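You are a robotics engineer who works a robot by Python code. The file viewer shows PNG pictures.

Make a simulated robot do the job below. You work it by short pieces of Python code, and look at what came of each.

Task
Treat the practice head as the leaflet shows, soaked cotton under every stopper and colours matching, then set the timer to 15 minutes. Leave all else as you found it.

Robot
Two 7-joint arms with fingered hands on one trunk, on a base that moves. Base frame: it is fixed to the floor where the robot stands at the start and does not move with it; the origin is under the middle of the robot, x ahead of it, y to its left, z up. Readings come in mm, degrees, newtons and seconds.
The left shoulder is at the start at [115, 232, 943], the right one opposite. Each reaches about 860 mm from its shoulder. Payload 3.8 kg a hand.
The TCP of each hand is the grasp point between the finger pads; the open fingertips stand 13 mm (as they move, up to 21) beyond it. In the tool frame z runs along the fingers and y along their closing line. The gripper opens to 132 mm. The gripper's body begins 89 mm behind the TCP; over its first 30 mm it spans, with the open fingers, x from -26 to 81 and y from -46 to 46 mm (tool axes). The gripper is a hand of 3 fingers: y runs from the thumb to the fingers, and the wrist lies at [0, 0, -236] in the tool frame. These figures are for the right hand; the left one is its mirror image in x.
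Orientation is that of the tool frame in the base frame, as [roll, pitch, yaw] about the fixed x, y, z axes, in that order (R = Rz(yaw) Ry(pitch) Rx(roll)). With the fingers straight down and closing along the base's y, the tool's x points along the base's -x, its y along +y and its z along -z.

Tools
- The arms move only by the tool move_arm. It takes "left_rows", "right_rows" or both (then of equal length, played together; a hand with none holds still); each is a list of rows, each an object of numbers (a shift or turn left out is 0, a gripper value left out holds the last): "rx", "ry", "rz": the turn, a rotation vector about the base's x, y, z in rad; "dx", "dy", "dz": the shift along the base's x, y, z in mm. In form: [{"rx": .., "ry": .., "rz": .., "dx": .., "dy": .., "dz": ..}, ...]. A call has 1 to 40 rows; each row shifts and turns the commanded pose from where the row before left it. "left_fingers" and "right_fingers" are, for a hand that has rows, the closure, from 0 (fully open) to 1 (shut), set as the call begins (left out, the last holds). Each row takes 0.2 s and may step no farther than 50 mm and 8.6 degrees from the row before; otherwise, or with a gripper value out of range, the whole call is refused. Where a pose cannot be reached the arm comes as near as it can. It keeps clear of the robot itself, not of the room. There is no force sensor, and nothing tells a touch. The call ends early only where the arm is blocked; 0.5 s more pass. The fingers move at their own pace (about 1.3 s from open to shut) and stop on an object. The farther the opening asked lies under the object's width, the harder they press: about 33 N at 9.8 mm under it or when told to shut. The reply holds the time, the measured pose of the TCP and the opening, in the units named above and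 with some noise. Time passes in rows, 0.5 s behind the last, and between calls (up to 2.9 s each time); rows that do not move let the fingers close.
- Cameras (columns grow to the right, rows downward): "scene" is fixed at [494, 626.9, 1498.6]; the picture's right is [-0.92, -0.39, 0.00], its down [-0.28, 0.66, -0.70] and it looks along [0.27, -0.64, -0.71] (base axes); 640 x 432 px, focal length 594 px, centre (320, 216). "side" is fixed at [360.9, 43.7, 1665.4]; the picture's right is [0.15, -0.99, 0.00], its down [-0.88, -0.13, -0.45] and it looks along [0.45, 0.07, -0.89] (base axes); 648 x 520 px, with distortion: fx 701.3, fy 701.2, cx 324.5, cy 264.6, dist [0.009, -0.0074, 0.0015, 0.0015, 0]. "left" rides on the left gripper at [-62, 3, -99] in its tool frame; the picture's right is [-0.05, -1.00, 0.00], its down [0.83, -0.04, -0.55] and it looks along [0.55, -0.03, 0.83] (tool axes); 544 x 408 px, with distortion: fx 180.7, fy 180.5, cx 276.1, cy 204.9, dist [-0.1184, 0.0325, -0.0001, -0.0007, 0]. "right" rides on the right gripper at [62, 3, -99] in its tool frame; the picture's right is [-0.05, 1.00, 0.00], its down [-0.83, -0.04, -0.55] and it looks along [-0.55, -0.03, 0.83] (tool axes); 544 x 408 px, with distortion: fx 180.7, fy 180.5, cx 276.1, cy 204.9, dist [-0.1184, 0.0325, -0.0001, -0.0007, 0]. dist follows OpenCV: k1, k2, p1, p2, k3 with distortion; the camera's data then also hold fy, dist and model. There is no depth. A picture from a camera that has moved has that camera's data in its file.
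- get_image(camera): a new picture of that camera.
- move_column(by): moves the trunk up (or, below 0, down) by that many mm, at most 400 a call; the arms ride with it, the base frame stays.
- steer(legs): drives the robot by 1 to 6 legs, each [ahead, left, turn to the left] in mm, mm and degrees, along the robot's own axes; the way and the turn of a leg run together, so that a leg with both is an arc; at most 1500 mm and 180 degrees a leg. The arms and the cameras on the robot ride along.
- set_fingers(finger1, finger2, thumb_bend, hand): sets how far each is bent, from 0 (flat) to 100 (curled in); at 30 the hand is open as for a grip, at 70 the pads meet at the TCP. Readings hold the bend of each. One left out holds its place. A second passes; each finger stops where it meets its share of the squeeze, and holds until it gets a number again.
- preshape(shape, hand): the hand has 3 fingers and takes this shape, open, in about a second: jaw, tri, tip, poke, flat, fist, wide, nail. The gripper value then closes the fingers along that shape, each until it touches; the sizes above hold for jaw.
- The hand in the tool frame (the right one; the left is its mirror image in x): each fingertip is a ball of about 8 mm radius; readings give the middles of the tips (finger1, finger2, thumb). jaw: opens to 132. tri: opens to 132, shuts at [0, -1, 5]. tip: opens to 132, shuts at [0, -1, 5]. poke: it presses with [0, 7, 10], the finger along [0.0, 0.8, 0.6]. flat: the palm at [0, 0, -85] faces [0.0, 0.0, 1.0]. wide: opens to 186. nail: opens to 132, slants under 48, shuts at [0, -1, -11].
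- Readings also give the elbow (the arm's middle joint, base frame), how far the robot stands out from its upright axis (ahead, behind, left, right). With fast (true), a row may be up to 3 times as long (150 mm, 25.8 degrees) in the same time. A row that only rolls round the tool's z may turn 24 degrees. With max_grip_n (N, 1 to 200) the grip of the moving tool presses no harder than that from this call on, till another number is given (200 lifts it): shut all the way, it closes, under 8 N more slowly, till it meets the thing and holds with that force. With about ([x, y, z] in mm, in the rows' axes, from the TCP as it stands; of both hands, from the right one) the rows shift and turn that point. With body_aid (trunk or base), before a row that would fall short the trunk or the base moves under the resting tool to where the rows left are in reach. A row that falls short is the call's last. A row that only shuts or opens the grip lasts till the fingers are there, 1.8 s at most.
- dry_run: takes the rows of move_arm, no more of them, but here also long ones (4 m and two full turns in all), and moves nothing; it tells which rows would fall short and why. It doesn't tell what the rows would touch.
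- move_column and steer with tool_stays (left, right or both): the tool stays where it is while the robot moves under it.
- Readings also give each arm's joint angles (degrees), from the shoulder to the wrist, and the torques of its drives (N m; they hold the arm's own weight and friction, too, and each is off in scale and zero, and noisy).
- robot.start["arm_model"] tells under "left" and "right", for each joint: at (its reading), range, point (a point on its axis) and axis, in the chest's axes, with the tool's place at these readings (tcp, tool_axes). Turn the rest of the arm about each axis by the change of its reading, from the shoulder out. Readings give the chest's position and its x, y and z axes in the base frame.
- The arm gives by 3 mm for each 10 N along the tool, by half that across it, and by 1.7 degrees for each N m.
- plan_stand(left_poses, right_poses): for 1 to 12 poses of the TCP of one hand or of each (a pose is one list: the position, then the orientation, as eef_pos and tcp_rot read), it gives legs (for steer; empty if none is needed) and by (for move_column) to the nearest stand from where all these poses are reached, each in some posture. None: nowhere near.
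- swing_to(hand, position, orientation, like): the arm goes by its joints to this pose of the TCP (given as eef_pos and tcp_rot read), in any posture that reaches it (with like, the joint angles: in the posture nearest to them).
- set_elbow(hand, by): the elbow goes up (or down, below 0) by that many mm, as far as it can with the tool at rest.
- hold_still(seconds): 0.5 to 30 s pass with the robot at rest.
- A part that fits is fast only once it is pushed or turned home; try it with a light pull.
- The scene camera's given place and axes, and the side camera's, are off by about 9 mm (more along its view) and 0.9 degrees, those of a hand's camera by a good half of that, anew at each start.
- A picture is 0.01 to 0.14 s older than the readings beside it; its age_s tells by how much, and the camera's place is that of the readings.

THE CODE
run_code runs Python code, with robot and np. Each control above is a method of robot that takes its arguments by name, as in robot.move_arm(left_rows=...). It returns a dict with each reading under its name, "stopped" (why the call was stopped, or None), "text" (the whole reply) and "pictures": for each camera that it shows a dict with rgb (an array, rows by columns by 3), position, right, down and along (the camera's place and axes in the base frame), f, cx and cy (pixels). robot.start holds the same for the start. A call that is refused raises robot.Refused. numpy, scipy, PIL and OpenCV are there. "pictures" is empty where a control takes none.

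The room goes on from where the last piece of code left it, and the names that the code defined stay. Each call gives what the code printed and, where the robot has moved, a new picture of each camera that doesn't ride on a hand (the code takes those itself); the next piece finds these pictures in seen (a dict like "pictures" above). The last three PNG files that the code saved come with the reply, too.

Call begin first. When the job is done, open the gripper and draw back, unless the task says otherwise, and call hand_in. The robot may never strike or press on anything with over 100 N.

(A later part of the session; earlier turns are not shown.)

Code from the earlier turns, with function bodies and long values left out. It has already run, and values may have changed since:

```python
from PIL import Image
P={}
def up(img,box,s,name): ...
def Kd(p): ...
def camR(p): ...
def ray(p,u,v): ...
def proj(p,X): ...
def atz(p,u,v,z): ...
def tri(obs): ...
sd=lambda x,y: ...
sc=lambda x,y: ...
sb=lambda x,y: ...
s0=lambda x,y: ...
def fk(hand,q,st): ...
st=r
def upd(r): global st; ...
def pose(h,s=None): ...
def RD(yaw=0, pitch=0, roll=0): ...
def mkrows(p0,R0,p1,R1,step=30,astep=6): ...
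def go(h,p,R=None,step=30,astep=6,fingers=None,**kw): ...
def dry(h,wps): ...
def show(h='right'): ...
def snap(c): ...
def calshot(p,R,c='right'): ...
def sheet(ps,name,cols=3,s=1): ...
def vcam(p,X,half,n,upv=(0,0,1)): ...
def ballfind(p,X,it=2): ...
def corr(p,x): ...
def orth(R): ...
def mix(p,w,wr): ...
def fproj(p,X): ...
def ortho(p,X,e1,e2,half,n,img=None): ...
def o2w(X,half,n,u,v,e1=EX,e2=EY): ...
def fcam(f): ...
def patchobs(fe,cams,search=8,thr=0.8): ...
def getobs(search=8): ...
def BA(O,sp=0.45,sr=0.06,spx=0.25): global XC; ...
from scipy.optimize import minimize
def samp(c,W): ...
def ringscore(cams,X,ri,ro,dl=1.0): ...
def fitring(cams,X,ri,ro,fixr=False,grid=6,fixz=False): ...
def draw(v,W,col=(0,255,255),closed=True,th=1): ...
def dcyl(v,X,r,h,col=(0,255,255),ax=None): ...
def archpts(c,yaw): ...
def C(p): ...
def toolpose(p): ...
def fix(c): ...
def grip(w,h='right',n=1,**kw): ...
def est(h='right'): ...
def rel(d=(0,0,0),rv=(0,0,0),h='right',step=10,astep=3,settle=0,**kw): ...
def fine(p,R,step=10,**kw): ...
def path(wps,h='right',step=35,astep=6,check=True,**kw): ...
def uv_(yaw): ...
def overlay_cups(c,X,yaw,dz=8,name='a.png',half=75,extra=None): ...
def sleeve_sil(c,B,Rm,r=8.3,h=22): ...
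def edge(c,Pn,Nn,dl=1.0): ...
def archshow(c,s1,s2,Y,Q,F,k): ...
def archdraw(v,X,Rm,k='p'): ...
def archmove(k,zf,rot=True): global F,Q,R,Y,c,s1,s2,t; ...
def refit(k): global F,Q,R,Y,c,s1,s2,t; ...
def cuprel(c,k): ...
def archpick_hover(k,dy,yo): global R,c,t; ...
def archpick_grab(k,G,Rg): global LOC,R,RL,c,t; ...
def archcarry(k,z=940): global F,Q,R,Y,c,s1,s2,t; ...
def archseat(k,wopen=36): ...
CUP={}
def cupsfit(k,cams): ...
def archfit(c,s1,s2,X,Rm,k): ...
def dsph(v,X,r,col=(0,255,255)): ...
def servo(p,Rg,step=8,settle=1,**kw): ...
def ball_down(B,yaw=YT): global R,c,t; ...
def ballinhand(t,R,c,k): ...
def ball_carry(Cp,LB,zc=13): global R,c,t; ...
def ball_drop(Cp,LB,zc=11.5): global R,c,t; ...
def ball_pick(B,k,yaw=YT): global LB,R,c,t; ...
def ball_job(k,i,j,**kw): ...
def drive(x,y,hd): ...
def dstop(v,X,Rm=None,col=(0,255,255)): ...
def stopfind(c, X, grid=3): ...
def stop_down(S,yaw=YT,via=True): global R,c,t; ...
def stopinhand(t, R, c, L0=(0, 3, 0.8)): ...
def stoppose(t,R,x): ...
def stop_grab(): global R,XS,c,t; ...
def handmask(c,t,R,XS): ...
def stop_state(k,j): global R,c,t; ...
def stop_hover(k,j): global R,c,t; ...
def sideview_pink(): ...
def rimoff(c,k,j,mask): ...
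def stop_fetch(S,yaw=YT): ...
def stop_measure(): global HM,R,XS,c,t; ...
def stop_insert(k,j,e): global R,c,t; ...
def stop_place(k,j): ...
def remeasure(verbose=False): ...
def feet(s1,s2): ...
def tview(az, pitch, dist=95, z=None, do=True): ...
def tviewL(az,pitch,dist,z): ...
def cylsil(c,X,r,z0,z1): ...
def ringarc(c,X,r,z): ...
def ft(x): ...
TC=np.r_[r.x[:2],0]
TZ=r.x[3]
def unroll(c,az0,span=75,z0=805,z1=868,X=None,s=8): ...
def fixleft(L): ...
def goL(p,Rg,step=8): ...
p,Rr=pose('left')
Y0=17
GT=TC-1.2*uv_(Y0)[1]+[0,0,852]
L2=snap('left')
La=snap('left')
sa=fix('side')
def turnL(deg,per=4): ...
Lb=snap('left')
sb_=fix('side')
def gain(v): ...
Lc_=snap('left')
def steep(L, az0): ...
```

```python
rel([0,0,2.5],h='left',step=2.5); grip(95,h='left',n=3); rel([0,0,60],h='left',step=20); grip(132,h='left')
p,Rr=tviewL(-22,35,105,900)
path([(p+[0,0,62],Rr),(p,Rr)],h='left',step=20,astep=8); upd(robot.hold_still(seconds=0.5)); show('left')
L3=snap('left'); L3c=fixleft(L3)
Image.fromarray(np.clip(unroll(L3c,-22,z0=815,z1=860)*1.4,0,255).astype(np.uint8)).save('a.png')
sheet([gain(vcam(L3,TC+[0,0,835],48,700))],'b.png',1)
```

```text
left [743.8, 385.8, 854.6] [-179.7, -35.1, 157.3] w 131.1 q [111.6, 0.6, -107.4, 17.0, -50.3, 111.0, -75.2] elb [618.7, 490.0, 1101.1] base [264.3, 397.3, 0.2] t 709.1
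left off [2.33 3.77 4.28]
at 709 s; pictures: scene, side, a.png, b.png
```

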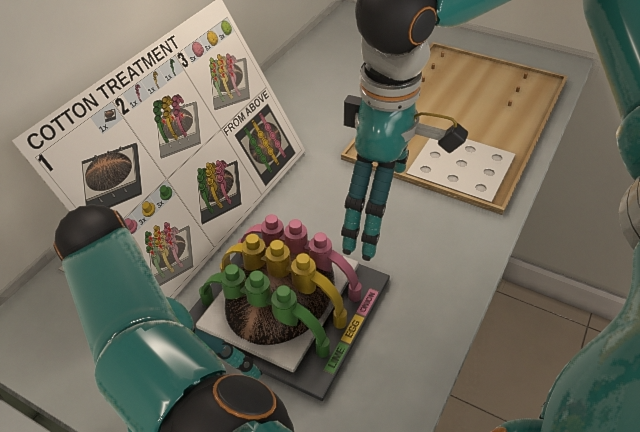

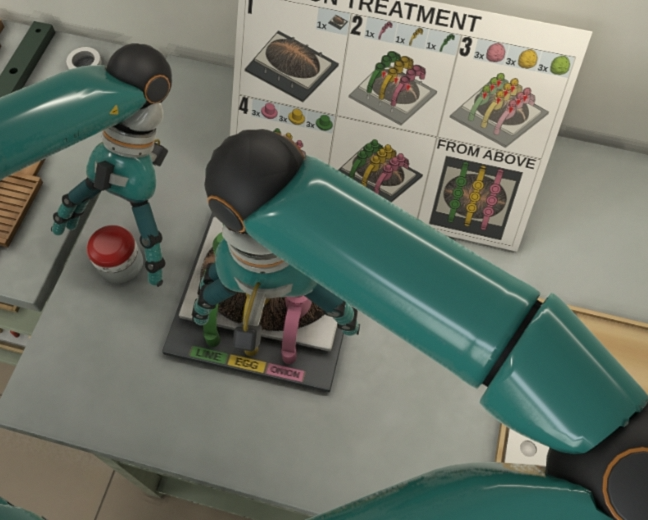

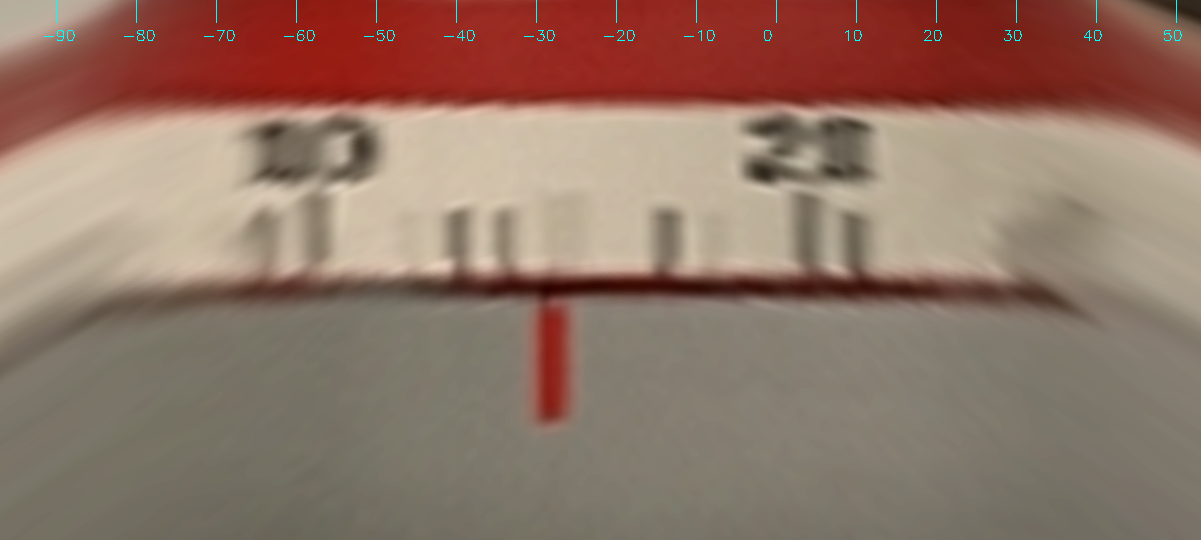

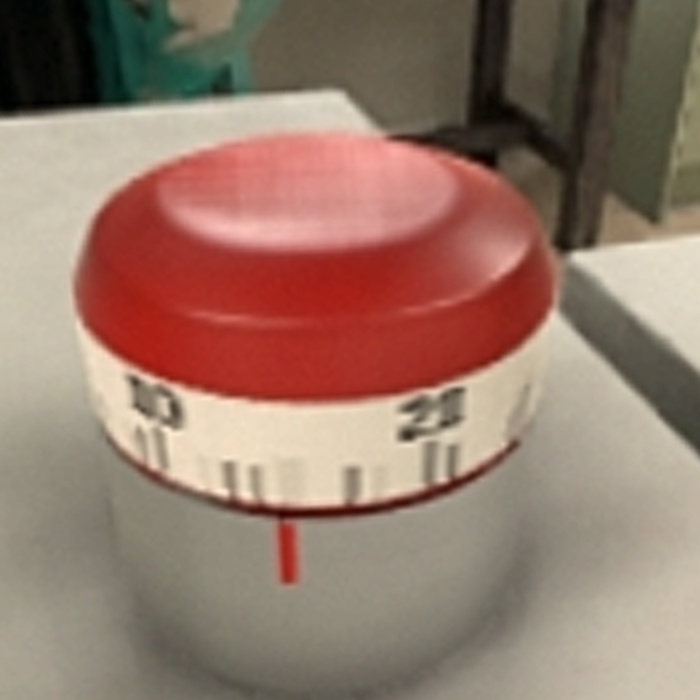

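```python
p,Rr=pose('left')
path([(p+[0,0,90],Rr),([640,620,1000],RD(0))],h='left',step=35,astep=8)
upd(robot.steer(legs=[[-200,0,0]])); show(); show('left')
s1,s2=remeasure(True)
def diffim(a,b): return np.clip(np.abs(a.astype(int)-b.astype(int))*3,0,255).astype(np.uint8)
sheet([diffim(s2['rgb'],P['side']['rgb'])],'a.png',1); sheet([diffim(s1['rgb'],P['scene']['rgb'])],'b.png',1)
sheet([vcam(s1,CUP['y'][1]-[0,0,30],140,700),vcam(s2,CUP['y'][1]-[0,0,30],140,700)],'c.png',2)
```

```text
right [427.9, 133.6, 1011.5] [179.9, -0.4, -179.8] w 130.8 q [116.6, 94.9, -77.1, 131.1, 112.4, -89.5, -27.8] elb [265.4, -115.2, 1239.6] base [64.4, 398.0, 0.4] t 714.1
left [446.9, 617.5, 999.7] [-179.9, 0.0, -179.6] w 131.1 q [140.7, 84.4, -107.1, 127.9, -66.7, 77.4, -25.2] elb [295.1, 871.0, 1291.2] base [64.4, 398.0, 0.4] t 714.1
p 0 knob vs nominal rim [ 0.41 -0.05 18.45]
p 1 knob vs nominal rim [ 0.64 -0.21 18.15]
p 2 knob vs nominal rim [ 0.26 -0.14 18.36]
y 0 knob vs nominal rim [-0.53 -0.17 18.51]
y 1 knob vs nominal rim [-0.49 -0.21 18.39]
y 2 knob vs nominal rim [-0.72 -0.25 18.5 ]
g 0 knob vs nominal rim [ 0.06  0.27 18.13]
g 1 knob vs nominal rim [ 0.12  0.37 18.47]
g 2 knob vs nominal rim [-0.02  0.25 18.36]
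at 714 s; pictures: scene, side, a.png, b.png, c.png
```

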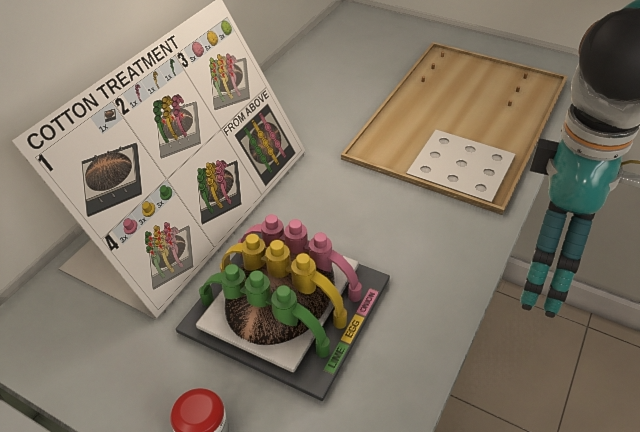

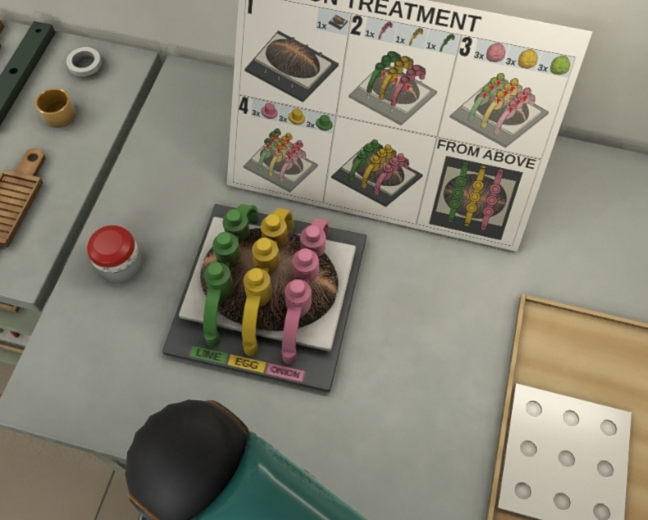

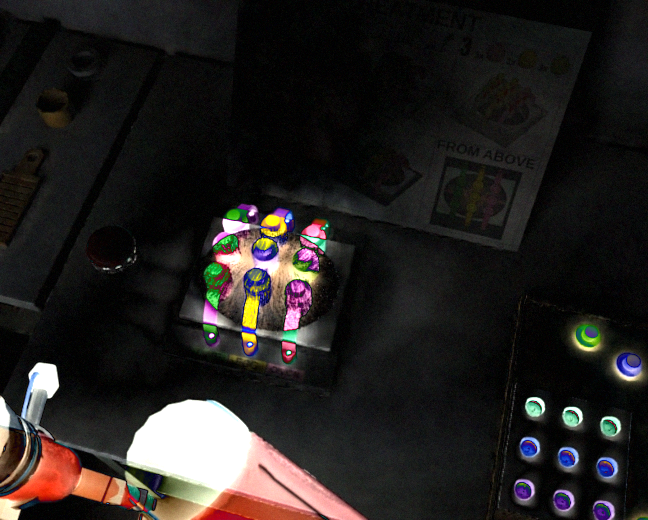

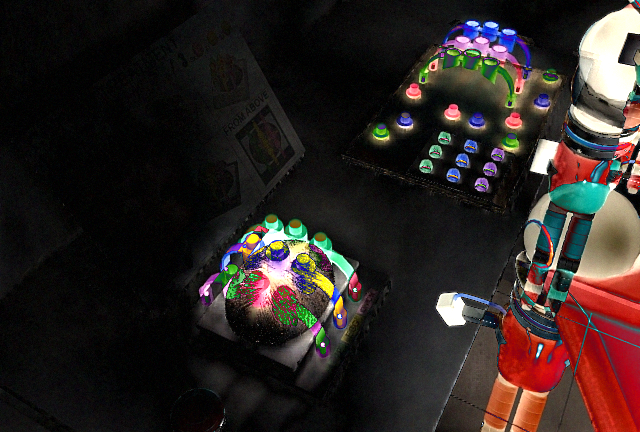

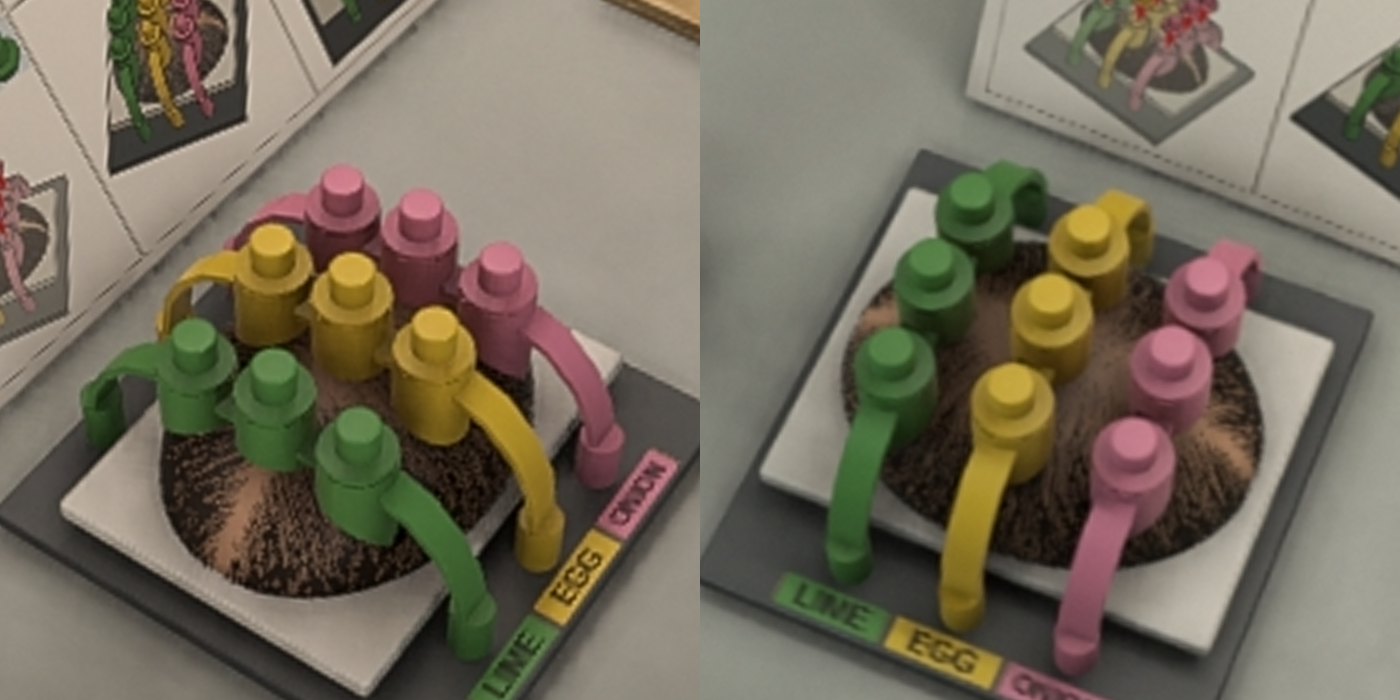

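Request:
hand_in()

```text
Handed in.
```

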